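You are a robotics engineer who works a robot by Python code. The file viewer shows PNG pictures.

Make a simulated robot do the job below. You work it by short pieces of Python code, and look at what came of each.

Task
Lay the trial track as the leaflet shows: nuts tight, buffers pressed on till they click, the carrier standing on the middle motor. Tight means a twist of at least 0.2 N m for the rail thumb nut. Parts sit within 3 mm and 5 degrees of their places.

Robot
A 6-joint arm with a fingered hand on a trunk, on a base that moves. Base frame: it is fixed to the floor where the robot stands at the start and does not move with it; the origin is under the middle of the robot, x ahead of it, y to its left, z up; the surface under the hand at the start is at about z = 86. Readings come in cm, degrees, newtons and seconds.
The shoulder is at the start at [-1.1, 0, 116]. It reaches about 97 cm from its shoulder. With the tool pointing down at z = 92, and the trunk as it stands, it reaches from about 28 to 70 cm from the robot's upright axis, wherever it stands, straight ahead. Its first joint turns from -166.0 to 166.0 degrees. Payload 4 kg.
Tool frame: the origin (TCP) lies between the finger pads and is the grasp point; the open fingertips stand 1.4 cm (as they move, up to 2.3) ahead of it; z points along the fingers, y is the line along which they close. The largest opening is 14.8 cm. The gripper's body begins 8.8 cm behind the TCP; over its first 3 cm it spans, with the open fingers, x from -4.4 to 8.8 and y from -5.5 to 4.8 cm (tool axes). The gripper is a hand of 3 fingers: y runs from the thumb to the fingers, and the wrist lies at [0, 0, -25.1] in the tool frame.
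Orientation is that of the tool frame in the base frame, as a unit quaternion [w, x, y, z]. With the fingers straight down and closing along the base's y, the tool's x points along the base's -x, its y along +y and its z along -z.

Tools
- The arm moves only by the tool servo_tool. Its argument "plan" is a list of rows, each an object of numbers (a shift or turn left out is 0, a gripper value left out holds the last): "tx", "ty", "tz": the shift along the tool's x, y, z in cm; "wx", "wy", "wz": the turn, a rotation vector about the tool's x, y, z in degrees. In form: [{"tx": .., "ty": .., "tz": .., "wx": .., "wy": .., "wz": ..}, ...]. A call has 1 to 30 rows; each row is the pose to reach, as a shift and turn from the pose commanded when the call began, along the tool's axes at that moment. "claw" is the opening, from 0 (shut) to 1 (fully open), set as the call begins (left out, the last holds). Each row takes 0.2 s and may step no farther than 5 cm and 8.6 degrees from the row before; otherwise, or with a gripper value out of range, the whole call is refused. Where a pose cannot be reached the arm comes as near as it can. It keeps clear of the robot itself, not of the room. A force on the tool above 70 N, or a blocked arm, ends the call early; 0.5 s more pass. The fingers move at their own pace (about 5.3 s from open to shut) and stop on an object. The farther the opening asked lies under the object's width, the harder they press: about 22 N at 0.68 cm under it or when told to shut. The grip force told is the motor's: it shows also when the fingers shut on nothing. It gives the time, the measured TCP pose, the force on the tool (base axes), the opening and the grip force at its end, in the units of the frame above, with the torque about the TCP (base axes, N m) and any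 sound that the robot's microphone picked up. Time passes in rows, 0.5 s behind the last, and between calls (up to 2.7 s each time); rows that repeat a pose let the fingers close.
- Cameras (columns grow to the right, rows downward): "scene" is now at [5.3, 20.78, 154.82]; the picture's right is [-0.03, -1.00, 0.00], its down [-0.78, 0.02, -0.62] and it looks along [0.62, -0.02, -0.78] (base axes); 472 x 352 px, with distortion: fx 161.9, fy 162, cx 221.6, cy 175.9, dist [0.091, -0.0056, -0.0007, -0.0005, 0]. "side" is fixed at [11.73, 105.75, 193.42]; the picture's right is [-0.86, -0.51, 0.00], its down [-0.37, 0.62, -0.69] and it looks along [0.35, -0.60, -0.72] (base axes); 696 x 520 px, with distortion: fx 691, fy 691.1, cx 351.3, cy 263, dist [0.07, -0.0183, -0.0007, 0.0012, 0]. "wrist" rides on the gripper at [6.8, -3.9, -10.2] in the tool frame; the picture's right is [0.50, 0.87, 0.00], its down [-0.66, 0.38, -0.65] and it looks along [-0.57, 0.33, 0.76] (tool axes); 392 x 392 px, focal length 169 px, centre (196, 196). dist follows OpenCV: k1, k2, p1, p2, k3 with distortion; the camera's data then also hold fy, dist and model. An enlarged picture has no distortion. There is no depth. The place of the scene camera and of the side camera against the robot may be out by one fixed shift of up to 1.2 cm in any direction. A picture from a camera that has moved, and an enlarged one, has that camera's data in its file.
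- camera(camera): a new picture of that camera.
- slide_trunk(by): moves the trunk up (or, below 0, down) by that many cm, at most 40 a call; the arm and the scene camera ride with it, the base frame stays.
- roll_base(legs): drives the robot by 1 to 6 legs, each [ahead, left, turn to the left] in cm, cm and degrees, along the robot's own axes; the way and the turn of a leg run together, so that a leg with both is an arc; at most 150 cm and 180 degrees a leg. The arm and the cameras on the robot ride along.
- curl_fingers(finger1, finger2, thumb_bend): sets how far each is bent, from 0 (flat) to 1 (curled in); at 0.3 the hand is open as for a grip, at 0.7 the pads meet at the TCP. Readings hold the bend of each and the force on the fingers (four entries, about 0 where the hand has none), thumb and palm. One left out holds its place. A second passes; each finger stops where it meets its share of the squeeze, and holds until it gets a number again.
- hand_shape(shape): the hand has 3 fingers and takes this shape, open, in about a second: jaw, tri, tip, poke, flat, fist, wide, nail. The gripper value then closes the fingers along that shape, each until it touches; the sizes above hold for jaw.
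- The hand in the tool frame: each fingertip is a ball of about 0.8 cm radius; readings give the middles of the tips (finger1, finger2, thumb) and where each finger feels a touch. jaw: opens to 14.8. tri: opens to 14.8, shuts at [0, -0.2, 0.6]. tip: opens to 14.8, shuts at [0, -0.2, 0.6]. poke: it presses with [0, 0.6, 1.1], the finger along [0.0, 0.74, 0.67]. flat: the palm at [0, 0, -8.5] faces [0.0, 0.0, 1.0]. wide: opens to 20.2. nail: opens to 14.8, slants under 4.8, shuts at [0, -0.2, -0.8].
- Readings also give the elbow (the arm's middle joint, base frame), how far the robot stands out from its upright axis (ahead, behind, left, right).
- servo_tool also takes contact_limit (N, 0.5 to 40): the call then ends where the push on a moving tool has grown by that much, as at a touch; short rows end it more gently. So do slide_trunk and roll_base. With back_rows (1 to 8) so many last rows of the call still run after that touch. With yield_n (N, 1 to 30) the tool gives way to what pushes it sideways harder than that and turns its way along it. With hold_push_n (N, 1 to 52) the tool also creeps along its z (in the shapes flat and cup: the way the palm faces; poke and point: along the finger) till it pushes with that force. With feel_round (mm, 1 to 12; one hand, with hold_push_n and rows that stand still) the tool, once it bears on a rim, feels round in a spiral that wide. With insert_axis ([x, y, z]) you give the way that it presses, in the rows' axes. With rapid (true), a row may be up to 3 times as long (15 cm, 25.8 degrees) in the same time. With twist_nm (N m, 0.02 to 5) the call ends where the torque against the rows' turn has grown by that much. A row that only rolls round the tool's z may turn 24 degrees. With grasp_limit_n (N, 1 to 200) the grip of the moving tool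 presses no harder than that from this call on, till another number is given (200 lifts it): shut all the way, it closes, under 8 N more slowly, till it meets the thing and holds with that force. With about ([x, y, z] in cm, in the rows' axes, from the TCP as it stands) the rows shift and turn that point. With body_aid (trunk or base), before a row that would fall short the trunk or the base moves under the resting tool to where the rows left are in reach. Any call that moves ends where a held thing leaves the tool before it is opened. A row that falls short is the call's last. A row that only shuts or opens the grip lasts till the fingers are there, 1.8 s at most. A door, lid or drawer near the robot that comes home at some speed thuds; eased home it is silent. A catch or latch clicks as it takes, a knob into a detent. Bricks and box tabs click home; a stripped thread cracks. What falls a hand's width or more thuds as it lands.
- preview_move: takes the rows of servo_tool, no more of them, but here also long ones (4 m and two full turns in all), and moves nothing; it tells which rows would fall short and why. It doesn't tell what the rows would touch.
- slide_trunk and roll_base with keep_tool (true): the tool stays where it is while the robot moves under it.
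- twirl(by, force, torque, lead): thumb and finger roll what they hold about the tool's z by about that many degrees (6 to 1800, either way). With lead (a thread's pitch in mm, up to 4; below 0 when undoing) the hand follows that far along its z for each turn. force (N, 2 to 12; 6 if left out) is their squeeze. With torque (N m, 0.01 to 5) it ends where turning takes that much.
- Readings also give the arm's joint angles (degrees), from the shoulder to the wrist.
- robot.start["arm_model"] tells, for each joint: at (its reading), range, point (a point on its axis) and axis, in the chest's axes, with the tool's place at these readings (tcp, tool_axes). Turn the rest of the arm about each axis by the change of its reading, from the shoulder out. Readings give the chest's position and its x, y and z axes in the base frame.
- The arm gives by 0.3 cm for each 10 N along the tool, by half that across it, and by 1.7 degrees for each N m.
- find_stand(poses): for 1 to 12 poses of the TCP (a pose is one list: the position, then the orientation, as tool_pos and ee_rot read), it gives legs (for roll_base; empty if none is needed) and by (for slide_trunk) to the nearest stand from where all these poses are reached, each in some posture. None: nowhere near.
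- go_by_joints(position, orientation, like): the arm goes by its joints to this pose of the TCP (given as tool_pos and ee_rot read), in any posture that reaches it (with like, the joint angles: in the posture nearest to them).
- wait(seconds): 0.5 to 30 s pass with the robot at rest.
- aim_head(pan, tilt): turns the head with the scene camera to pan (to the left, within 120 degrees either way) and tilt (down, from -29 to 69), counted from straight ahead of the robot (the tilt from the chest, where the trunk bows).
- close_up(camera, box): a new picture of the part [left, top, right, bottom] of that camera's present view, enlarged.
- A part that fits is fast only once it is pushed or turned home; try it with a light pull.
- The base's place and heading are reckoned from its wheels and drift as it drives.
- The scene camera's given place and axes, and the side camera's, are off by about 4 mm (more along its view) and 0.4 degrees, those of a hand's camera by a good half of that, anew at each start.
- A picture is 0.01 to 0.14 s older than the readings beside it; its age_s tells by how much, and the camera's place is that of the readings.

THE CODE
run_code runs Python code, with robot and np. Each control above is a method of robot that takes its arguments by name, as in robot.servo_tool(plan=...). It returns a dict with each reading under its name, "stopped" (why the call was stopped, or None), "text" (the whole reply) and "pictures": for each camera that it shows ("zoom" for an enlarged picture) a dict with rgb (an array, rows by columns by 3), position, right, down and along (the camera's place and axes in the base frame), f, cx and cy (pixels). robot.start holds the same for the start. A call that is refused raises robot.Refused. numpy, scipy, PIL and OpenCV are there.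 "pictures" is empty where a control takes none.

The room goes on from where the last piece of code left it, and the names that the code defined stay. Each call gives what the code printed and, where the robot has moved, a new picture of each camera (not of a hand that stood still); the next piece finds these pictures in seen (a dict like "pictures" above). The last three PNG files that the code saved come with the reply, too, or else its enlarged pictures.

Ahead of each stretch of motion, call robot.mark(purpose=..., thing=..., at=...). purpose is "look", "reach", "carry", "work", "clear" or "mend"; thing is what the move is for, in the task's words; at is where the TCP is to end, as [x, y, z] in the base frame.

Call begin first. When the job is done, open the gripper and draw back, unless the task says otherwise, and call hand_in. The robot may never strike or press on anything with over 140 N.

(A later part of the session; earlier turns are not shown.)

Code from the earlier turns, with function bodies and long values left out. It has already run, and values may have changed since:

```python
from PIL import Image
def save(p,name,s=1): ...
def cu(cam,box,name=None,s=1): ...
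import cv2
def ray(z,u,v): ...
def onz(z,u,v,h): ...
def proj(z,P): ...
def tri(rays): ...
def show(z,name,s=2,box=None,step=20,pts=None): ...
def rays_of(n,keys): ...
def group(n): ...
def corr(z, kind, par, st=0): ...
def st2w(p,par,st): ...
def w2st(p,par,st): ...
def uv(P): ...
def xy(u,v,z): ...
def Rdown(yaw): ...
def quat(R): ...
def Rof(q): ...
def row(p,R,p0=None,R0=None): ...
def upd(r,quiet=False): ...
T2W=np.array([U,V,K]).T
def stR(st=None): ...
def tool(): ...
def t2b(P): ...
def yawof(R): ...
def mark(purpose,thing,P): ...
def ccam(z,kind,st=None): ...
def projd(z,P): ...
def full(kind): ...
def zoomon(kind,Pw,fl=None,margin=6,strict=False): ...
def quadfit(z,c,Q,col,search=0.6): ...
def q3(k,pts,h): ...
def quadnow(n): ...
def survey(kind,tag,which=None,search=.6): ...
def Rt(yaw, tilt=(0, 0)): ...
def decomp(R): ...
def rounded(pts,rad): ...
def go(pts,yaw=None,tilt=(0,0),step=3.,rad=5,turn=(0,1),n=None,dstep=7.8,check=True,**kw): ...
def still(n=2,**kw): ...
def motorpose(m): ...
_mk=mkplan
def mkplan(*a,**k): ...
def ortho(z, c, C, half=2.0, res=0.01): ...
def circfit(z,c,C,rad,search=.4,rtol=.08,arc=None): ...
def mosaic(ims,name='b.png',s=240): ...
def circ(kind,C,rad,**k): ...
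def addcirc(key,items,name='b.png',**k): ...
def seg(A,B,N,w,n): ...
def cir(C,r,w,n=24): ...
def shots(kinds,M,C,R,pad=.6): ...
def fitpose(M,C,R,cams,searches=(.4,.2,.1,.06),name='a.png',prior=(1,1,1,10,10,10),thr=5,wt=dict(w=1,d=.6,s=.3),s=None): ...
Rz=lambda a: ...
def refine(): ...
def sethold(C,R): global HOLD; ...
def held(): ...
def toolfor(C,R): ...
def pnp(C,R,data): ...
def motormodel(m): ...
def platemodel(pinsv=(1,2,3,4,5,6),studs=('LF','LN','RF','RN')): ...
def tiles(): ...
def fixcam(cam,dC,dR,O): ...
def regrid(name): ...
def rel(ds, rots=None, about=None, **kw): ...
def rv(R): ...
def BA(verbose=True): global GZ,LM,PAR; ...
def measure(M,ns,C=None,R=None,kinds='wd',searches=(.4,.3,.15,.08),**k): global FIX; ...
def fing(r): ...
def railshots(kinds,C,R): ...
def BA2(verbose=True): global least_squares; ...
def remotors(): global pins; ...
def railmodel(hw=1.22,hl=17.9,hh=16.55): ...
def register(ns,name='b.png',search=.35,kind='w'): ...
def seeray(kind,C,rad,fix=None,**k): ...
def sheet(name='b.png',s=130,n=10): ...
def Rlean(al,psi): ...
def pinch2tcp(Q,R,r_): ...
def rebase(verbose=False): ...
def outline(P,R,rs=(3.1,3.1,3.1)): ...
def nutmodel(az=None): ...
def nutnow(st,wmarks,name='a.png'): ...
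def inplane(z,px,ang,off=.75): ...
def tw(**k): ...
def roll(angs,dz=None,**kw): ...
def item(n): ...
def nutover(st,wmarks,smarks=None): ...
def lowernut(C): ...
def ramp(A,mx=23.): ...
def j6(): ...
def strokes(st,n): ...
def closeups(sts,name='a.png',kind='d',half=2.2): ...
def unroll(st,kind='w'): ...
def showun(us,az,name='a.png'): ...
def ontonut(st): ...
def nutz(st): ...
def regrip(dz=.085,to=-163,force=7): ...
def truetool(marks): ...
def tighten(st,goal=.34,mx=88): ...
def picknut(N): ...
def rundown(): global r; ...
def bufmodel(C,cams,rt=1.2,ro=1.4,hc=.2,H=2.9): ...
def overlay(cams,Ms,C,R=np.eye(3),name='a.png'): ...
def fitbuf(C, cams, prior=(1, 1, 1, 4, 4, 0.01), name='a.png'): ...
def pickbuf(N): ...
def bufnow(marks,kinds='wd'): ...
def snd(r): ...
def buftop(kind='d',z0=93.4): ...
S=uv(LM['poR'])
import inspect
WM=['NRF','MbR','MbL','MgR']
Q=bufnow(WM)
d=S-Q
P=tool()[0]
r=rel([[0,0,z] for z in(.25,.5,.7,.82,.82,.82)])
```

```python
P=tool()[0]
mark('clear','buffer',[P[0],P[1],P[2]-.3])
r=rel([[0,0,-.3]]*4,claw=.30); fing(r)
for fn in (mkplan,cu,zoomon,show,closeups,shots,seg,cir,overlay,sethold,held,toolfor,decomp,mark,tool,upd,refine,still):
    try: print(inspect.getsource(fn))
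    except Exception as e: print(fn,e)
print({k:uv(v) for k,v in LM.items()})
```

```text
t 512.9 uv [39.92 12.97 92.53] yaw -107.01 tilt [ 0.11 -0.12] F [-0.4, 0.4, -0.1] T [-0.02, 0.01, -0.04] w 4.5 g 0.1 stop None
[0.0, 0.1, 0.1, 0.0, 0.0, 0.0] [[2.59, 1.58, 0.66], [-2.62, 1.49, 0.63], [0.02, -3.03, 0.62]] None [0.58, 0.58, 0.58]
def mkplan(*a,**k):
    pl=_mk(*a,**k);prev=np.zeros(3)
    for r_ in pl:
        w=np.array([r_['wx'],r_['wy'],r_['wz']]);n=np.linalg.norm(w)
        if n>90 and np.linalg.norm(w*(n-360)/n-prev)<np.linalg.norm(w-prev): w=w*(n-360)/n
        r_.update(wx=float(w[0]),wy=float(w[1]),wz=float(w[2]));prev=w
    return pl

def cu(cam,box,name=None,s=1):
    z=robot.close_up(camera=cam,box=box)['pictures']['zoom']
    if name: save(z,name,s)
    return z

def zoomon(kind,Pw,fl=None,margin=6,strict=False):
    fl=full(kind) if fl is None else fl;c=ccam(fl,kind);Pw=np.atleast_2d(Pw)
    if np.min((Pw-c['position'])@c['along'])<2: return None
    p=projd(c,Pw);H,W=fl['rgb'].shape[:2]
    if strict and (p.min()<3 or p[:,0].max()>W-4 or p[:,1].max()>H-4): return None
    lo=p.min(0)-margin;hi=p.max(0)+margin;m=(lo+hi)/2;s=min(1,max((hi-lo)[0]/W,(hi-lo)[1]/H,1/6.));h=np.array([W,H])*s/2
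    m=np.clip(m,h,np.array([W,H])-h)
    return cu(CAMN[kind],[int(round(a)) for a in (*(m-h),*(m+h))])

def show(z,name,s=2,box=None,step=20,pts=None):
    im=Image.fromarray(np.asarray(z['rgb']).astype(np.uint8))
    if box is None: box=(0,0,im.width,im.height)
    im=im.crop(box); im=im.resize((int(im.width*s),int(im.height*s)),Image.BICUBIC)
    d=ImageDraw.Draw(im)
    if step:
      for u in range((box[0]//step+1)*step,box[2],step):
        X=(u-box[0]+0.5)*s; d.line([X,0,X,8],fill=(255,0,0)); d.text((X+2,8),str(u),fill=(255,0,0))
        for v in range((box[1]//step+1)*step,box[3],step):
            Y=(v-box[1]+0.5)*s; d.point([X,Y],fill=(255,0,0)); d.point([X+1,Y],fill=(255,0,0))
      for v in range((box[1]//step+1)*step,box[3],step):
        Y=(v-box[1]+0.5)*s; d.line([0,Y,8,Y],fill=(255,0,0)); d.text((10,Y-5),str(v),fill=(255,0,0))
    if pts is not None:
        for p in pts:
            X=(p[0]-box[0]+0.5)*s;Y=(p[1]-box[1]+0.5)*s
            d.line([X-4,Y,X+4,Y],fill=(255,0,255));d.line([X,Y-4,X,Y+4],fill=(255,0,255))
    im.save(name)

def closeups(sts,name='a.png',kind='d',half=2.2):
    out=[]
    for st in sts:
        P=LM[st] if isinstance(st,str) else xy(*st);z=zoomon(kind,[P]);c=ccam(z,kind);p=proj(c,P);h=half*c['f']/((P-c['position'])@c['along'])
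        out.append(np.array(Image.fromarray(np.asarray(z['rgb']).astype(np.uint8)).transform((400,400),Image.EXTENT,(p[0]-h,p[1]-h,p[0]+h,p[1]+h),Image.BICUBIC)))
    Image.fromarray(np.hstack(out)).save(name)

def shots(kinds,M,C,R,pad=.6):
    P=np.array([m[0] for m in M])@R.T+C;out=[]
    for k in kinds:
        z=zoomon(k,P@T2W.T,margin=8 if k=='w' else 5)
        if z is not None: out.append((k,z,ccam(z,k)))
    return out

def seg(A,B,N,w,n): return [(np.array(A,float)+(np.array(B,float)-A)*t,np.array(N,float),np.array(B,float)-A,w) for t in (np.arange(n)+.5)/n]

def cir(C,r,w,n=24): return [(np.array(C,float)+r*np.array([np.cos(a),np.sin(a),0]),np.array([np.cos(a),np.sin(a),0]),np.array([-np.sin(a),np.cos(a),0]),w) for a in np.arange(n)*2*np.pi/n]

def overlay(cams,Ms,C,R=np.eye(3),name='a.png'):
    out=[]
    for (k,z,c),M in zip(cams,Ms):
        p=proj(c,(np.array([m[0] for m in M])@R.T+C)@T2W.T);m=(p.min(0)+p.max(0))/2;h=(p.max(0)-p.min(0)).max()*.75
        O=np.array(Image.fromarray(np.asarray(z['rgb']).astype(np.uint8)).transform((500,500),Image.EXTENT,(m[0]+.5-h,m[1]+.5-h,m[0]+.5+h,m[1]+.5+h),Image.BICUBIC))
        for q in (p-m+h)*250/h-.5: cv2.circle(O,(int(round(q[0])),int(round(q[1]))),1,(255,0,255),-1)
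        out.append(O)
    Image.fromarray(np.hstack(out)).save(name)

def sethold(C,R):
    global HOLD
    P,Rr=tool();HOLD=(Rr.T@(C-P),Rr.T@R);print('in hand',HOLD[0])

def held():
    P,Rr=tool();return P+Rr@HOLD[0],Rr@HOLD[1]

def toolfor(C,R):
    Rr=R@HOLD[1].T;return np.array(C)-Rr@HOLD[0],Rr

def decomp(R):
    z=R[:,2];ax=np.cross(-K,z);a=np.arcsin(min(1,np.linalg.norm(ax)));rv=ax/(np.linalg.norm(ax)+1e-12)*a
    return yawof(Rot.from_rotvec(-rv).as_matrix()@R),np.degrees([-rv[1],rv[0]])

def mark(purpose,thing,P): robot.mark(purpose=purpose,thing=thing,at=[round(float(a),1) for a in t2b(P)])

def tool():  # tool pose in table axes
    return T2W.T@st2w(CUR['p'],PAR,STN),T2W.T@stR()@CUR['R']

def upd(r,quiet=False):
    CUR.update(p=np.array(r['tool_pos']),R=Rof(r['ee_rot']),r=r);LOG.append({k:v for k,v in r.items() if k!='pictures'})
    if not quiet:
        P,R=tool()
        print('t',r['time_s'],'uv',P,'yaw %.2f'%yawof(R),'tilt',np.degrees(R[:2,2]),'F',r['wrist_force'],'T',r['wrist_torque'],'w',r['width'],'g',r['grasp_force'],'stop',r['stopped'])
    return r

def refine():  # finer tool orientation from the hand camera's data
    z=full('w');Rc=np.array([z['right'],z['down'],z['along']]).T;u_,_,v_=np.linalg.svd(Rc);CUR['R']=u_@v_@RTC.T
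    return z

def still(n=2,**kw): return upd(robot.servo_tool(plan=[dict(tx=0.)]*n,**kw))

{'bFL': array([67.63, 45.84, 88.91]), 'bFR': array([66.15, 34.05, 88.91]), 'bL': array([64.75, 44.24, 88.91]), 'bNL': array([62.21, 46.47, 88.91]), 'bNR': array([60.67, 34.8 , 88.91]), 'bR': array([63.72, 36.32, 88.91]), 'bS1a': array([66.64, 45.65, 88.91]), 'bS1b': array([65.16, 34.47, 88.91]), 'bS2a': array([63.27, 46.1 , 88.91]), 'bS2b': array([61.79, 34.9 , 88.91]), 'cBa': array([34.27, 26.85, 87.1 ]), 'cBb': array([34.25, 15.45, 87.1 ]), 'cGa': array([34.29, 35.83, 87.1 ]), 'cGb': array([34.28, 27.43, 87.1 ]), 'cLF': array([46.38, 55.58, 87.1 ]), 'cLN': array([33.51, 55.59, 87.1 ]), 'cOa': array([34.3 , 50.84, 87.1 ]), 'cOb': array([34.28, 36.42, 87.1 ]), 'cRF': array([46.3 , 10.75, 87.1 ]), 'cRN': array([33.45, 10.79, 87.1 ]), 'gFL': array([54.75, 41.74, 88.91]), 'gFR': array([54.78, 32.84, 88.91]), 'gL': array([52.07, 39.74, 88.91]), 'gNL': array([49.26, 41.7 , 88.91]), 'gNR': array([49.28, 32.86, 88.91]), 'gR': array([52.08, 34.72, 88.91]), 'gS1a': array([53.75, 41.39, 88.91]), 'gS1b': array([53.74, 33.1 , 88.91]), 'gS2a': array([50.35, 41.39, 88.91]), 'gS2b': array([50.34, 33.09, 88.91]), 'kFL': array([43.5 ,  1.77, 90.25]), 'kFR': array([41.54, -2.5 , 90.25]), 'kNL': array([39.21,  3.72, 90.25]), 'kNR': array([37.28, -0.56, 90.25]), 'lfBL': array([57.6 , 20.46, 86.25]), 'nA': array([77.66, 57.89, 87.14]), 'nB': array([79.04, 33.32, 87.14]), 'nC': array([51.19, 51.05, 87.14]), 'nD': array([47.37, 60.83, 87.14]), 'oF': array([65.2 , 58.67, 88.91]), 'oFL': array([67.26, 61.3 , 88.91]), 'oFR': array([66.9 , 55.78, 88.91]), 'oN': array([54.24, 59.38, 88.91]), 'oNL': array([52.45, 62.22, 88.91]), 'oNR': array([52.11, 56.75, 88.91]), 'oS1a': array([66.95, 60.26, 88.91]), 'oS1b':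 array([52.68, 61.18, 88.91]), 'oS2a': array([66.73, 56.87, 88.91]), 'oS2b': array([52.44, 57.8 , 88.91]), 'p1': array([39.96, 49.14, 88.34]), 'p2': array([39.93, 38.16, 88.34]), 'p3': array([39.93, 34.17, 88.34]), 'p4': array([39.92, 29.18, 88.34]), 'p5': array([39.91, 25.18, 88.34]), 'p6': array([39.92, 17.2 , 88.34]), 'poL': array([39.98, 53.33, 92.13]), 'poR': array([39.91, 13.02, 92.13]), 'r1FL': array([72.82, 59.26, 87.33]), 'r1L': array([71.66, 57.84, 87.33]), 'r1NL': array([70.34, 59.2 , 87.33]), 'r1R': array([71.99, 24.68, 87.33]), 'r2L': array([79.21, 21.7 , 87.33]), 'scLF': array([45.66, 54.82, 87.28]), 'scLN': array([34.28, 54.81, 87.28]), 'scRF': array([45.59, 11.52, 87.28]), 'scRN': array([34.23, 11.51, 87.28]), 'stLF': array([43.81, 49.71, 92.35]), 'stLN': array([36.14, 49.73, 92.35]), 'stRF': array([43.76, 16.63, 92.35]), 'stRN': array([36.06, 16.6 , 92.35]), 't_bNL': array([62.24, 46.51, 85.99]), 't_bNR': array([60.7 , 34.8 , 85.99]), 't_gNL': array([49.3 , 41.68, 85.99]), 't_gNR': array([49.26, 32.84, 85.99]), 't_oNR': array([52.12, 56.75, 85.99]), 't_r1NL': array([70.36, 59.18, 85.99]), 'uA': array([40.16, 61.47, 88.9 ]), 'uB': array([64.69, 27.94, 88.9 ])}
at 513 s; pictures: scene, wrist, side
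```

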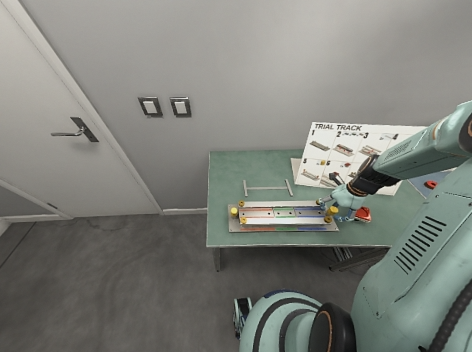

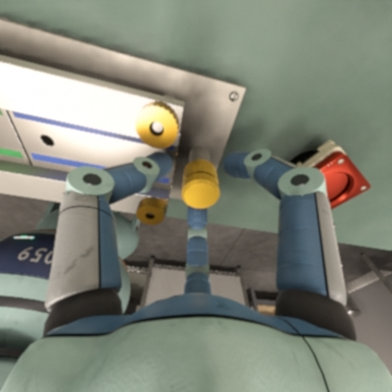

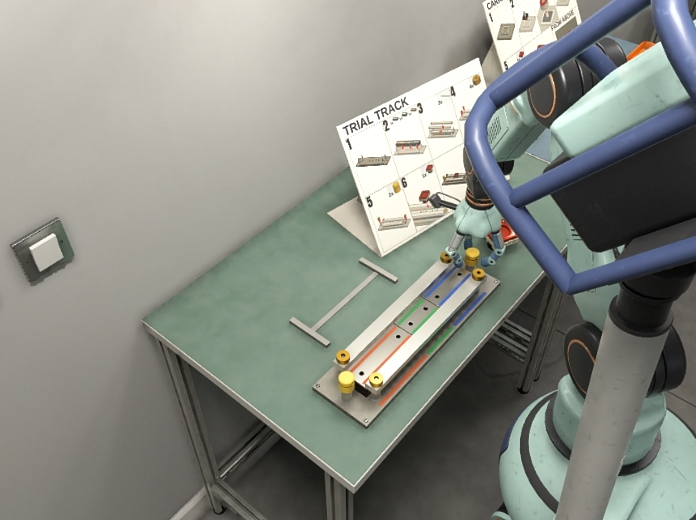

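```python
z1=cu('wrist',[290,125,380,215]);z2=cu('scene',[325,185,404,244]);z3=cu('side',[385,160,501,247])
show(z1,'a.png',2.4,step=0);show(z2,'b.png',2,step=0);show(z3,'c.png',1.6,step=0)
import os,glob
print(sorted(glob.glob('*.png'))[:80]); print(os.getcwd())
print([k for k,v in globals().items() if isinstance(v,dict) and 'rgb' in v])
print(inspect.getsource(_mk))
```

```text
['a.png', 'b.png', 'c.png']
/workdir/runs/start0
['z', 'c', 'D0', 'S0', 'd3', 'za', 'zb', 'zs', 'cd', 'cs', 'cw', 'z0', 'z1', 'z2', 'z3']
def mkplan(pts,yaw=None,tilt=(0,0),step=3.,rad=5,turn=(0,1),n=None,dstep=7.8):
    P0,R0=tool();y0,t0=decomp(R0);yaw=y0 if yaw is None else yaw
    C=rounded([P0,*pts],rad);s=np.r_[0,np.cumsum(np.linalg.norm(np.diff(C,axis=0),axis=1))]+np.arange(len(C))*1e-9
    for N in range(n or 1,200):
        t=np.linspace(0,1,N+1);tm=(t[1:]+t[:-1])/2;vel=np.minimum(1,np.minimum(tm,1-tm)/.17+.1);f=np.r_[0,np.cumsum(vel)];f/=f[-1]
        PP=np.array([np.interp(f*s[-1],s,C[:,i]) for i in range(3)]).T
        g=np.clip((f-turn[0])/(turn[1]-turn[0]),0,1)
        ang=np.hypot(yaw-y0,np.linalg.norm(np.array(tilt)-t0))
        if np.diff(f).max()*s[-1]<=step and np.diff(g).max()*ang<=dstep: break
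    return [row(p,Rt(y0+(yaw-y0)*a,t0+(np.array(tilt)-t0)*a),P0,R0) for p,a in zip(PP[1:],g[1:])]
at 513 s; pictures: a.png, b.png, c.png
```

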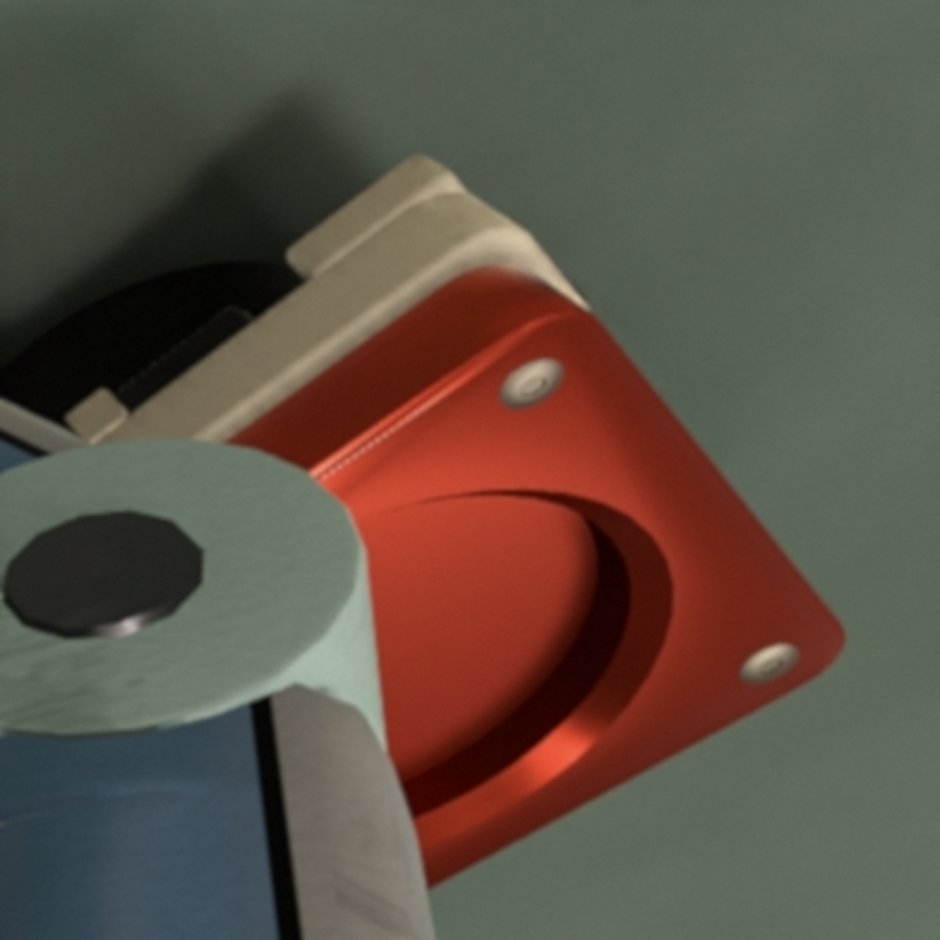

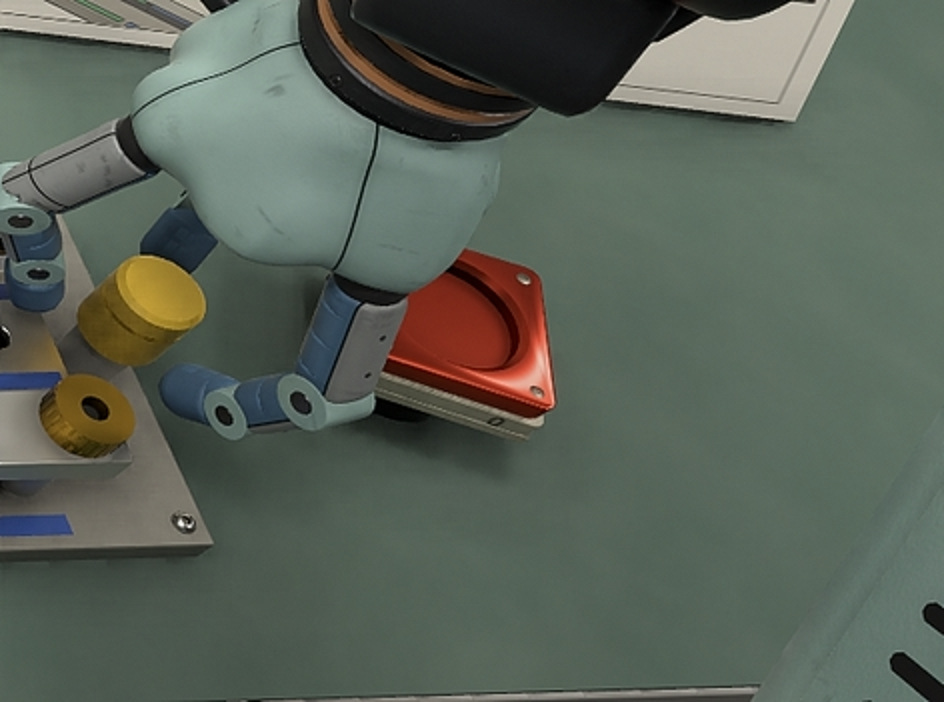

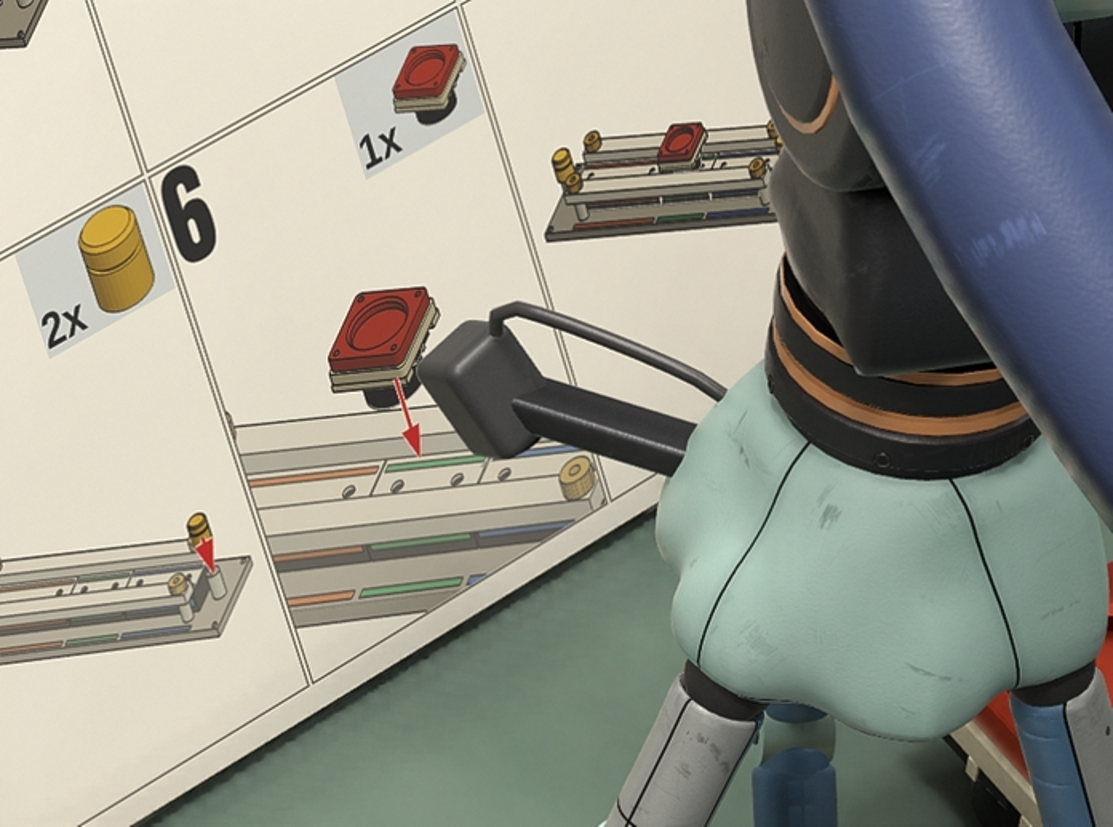

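```python
KP=np.array([uv(LM[k]) for k in('kFL','kFR','kNL','kNR')]);KC=KP.mean(0)
e1=(KP[0]+KP[1]-KP[2]-KP[3]);e2=(KP[0]+KP[2]-KP[1]-KP[3]);ka=(np.degrees(np.arctan2(e1[1],e1[0]))+np.degrees(np.arctan2(e2[1],e2[0]))-90)/2
print(KC,ka)
P=tool()[0]
mark('reach','carrier',[KC[0],KC[1],93.])
r=go([(P[0],P[1],99.),(KC[0],KC[1],97.5),(KC[0],KC[1],93.)],yaw=ka-90,claw=.62,rad=3,step=2.6,turn=(.2,.9)); fing(r); snd(r)
refine()
z1=zoomon('w',[xy(*(KC+d)) for d in [(5,5,-2),(-4,-4,0),(5,-5,-2),(-4,4,0)]]);z2=zoomon('s',[xy(*KC)]);z3=zoomon('d',[xy(*KC)])
show(z1,'a.png',2.6,step=0);show(z2,'b.png',2,step=0);show(z3,'c.png',1.6,step=0)
```

```text
[40.38  0.61 90.25] -24.473971131808174
t 515.3 uv [40.21  0.69 93.18] yaw -114.26 tilt [-0.11  0.01] F [0.0, 0.2, -0.5] T [0.02, -0.01, 0.04] w 9.1 g 0.0 stop None
[0.1, 0.0, 0.1, 0.0, 0.0, 0.0] [[4.72, 2.66, 0.54], [-4.6, 2.65, 0.59], [0.03, -5.42, 0.53]] None [0.45, 0.45, 0.45]
[]
at 515 s; pictures: scene, wrist, side, a.png, b.png, c.png
```

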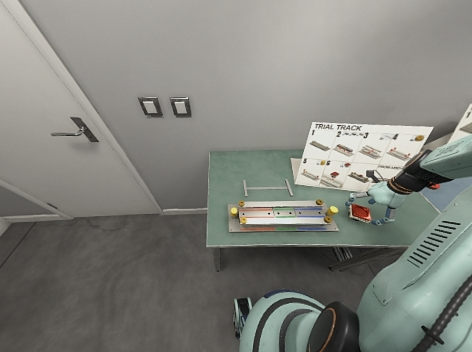

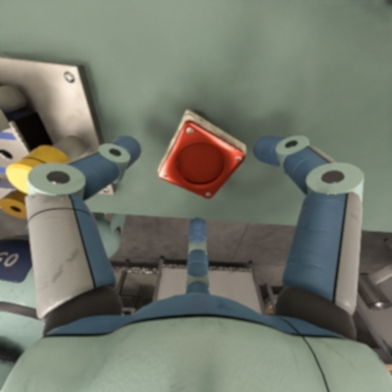

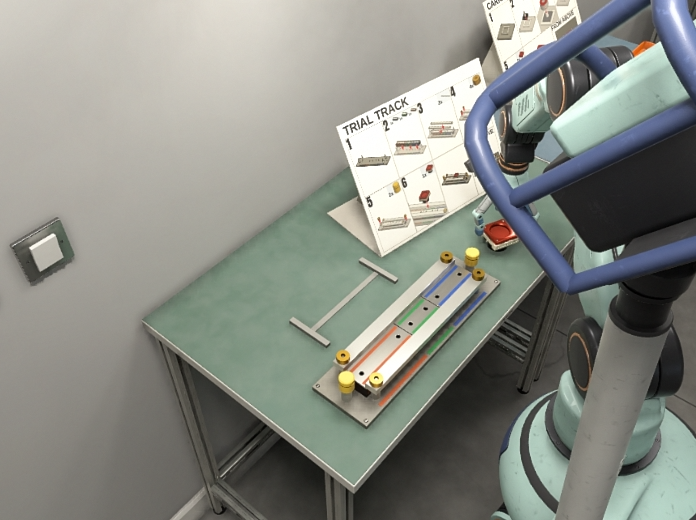

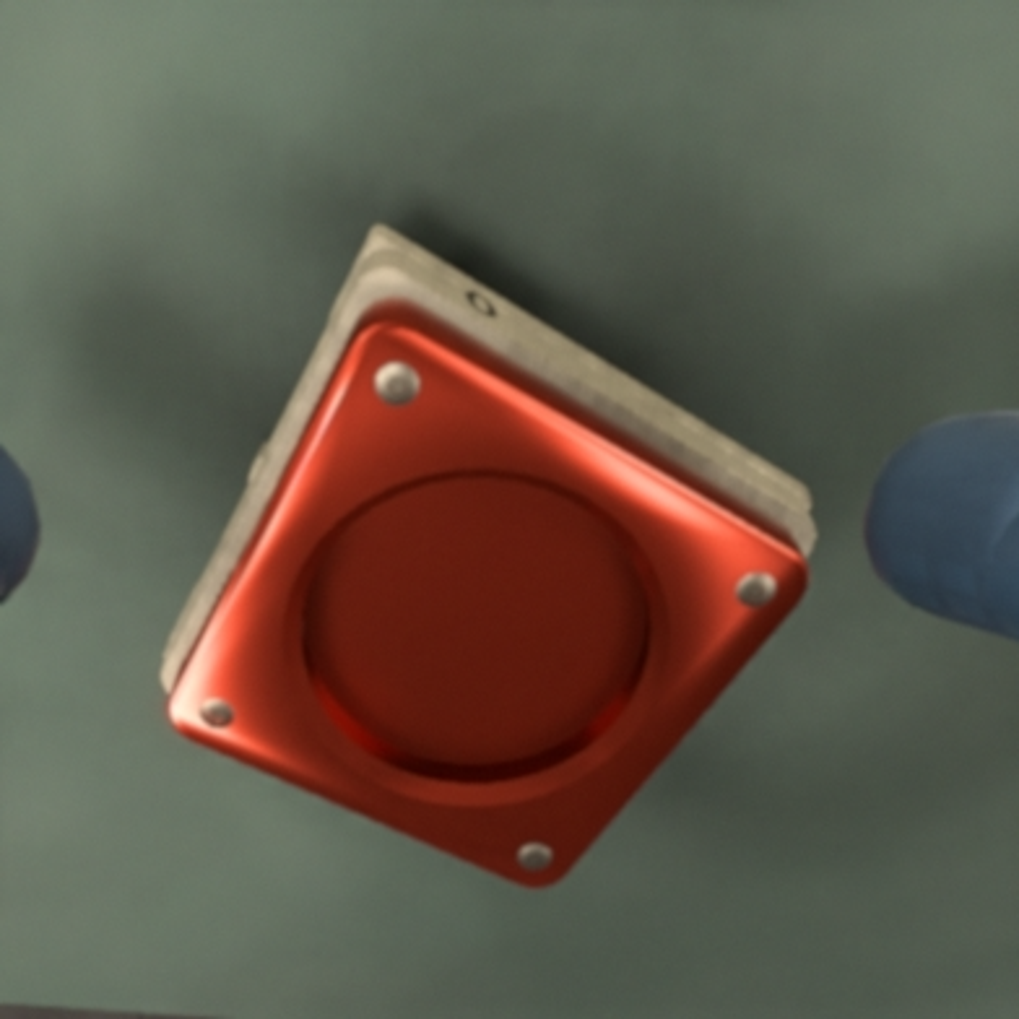

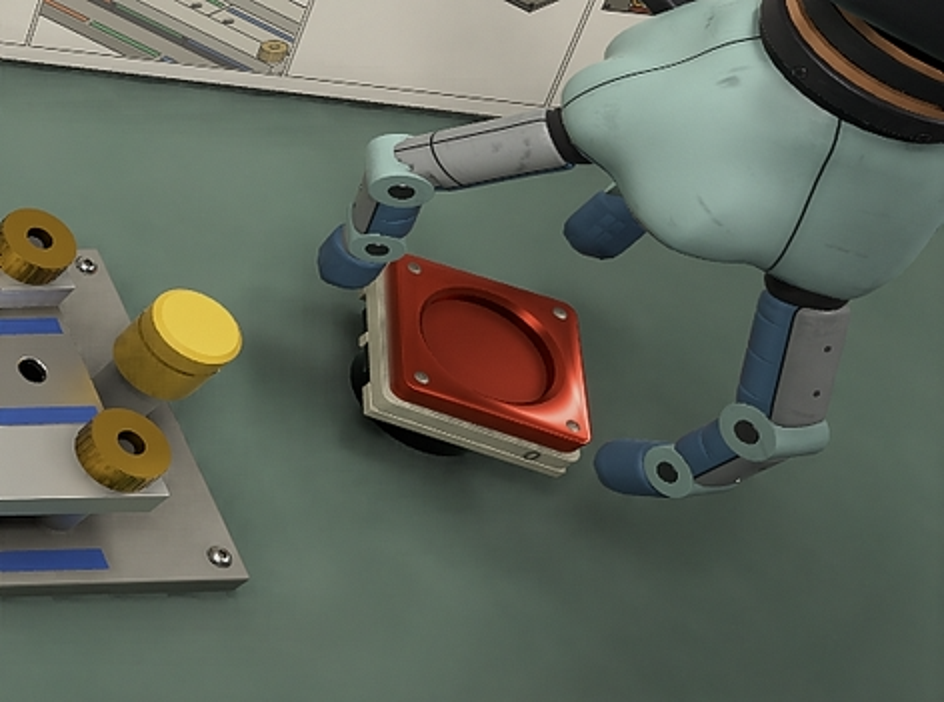

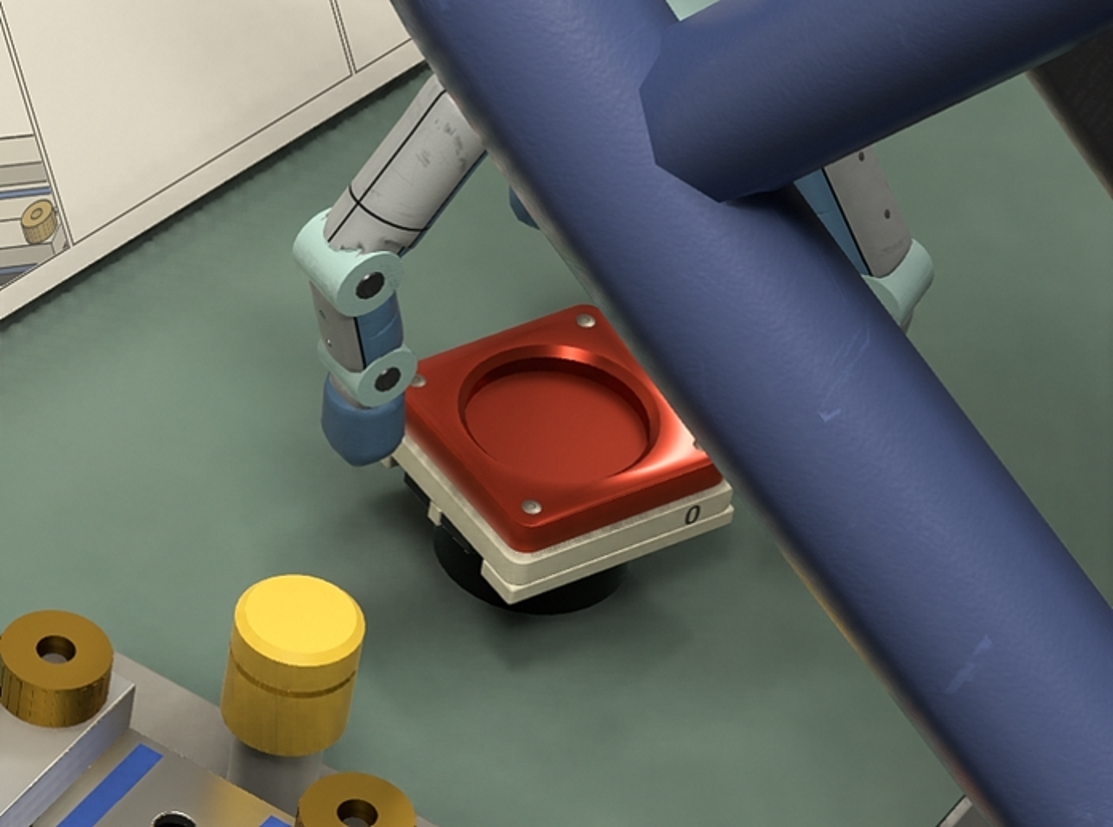

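```python
cw,cs_,cd=ccam(z1,'w'),ccam(z2,'s'),ccam(z3,'d')
def T3(*obs):
    rs=[ray(c,((np.array(p)+.5)/s-.5)) if ray.__code__.co_argcount==2 else ray(c,*((np.array(p)+.5)/s-.5)) for c,s,p in obs]
    Q,e=tri(rs);q=uv(Q);l=Rz(-ka)@(q-KC);print(np.round(q,2),'local',np.round(l,2),np.round(e,2));return q
W_=lambda p:(cw,2.6,p);S_=lambda p:(cs_,2,p);D_=lambda p:(cd,1.6,p)
print('rivets')
T3(W_((397,383)),S_((414.5,268)),D_((417,381)))
T3(W_((755,589)),S_((559.5,313.5)),D_((585,320)))
T3(W_((216,713)),S_((421,377.5)),D_((531.5,507)))
T3(W_((534,857)),S_((572,426)))
print('ledge NL bottom corner');T3(S_((365,414)),D_((511,604)))
print('ledge NR bottom corner');T3(S_((558,477)),D_((733,523)))
print('label');T3(S_((532,456)),D_((692.5,514.5)))
```

```text
rivets
[43.49  1.7  90.24] local [ 2.38  2.29 -0.01] [0.03 0.06 0.05]
[41.55 -2.59 90.23] local [ 2.39 -2.42 -0.02] [0.   0.04 0.04]
[39.21  3.68 90.27] local [-2.34  2.31  0.02] [0.01 0.04 0.04]
[37.28 -0.62 90.29] local [-2.32 -2.41  0.05] [0.01 0.01]
ledge NL bottom corner
[39.11  4.01 87.47] local [-2.56  2.57 -2.77] [0.04 0.04]
ledge NR bottom corner
[36.76 -2.1  86.95] local [-2.17 -3.97 -3.29] [0.05 0.05]
label
[37.23 -0.81 87.87] local [-2.28 -2.6  -2.38] [0.01 0.01]
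at 515 s; pictures: none, as the robot has not moved
```

```python
KC=np.array([40.38,0.54,90.25])
def lr(ob,flip=False):
    c,s,p=ob;o,d=ray(c,*((np.array(p)+.5)/s-.5));o=Rz(-ka)@(uv(o)-KC);d=Rz(-ka)@T2W.T@d
    if flip:o=o*[-1,-1,1];d=d*[-1,-1,1]
    return o,d
print('label',tri([lr(W_((481,304)),1),lr(D_((692.5,514.5))),lr(S_((532,456)))]))
print('ledge corner',tri([lr(W_((378,222)),1),lr(D_((733,523))),lr(S_((558,477)))]))
print('ledge corner2',tri([lr(W_((808,488)),1),lr(D_((511,604))),lr(S_((365,414)))]))
def onpl(ob,i,val):
    o,d=lr(ob);return o+d*(val-o[i])/d[i]
def wire(cam,s,name,polys,C=KC,R=None):
    k,z,c=cam;R=Rz(ka) if R is None else R
    O=cv2.resize(np.asarray(z['rgb']).astype(np.uint8),None,fx=s,fy=s,interpolation=cv2.INTER_CUBIC);al=[]
    for pl,col in polys:
        p=(proj(c,(np.array(pl)@R.T+C)@T2W.T)+.5)*s-.5;al.append(p)
        for q in p: cv2.circle(O,(int(round(q[0])),int(round(q[1]))),1,col,-1)
    al=np.vstack(al);lo=np.maximum(0,al.min(0)-40).astype(int);hi=(al.max(0)+40).astype(int)
    Image.fromarray(O[lo[1]:hi[1],lo[0]:hi[0]]).save(name)
def sq(a,b,z,n=30):
    t=np.linspace(-1,1,n);return [(a*x,s*b,z) for x in t for s in(-1,1)]+[(s*a,b*x,z) for x in t for s in(-1,1)]
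cr=lambda r,z,n=60:[(r*np.cos(a),r*np.sin(a),z) for a in np.arange(n)*2*np.pi/n]
PO=[(sq(3,3,-.05),(0,255,255)),(sq(3,3,-1.15),(0,255,0)),(sq(3.1,3.3,-1.15),(255,0,255)),(sq(3.1,3.3,-2.0),(0,0,255)),(sq(3.1,3.3,-2.55),(255,255,0)),(cr(2.4,-4.25),(255,0,255))]
wire(('d',z3,cd),4,'a.png',PO);wire(('w',z1,cw),3,'b.png',PO);wire(('s',z2,cs_),6,'c.png',PO)
```

```text
label (array([-3.13, -1.8 , -1.32]), [0.01292930562072221, 0.04967879096809165, 0.05238250422961788])
ledge corner (array([-3.09, -3.1 , -2.14]), [0.02101679296547404, 0.063440647208808, 0.07558142861014039])
ledge corner2 (array([-3.12,  3.07, -2.08]), [0.008307539276886811, 0.05590108911688216, 0.061894380546018424])
at 515 s; pictures: a.png, b.png, c.png
```

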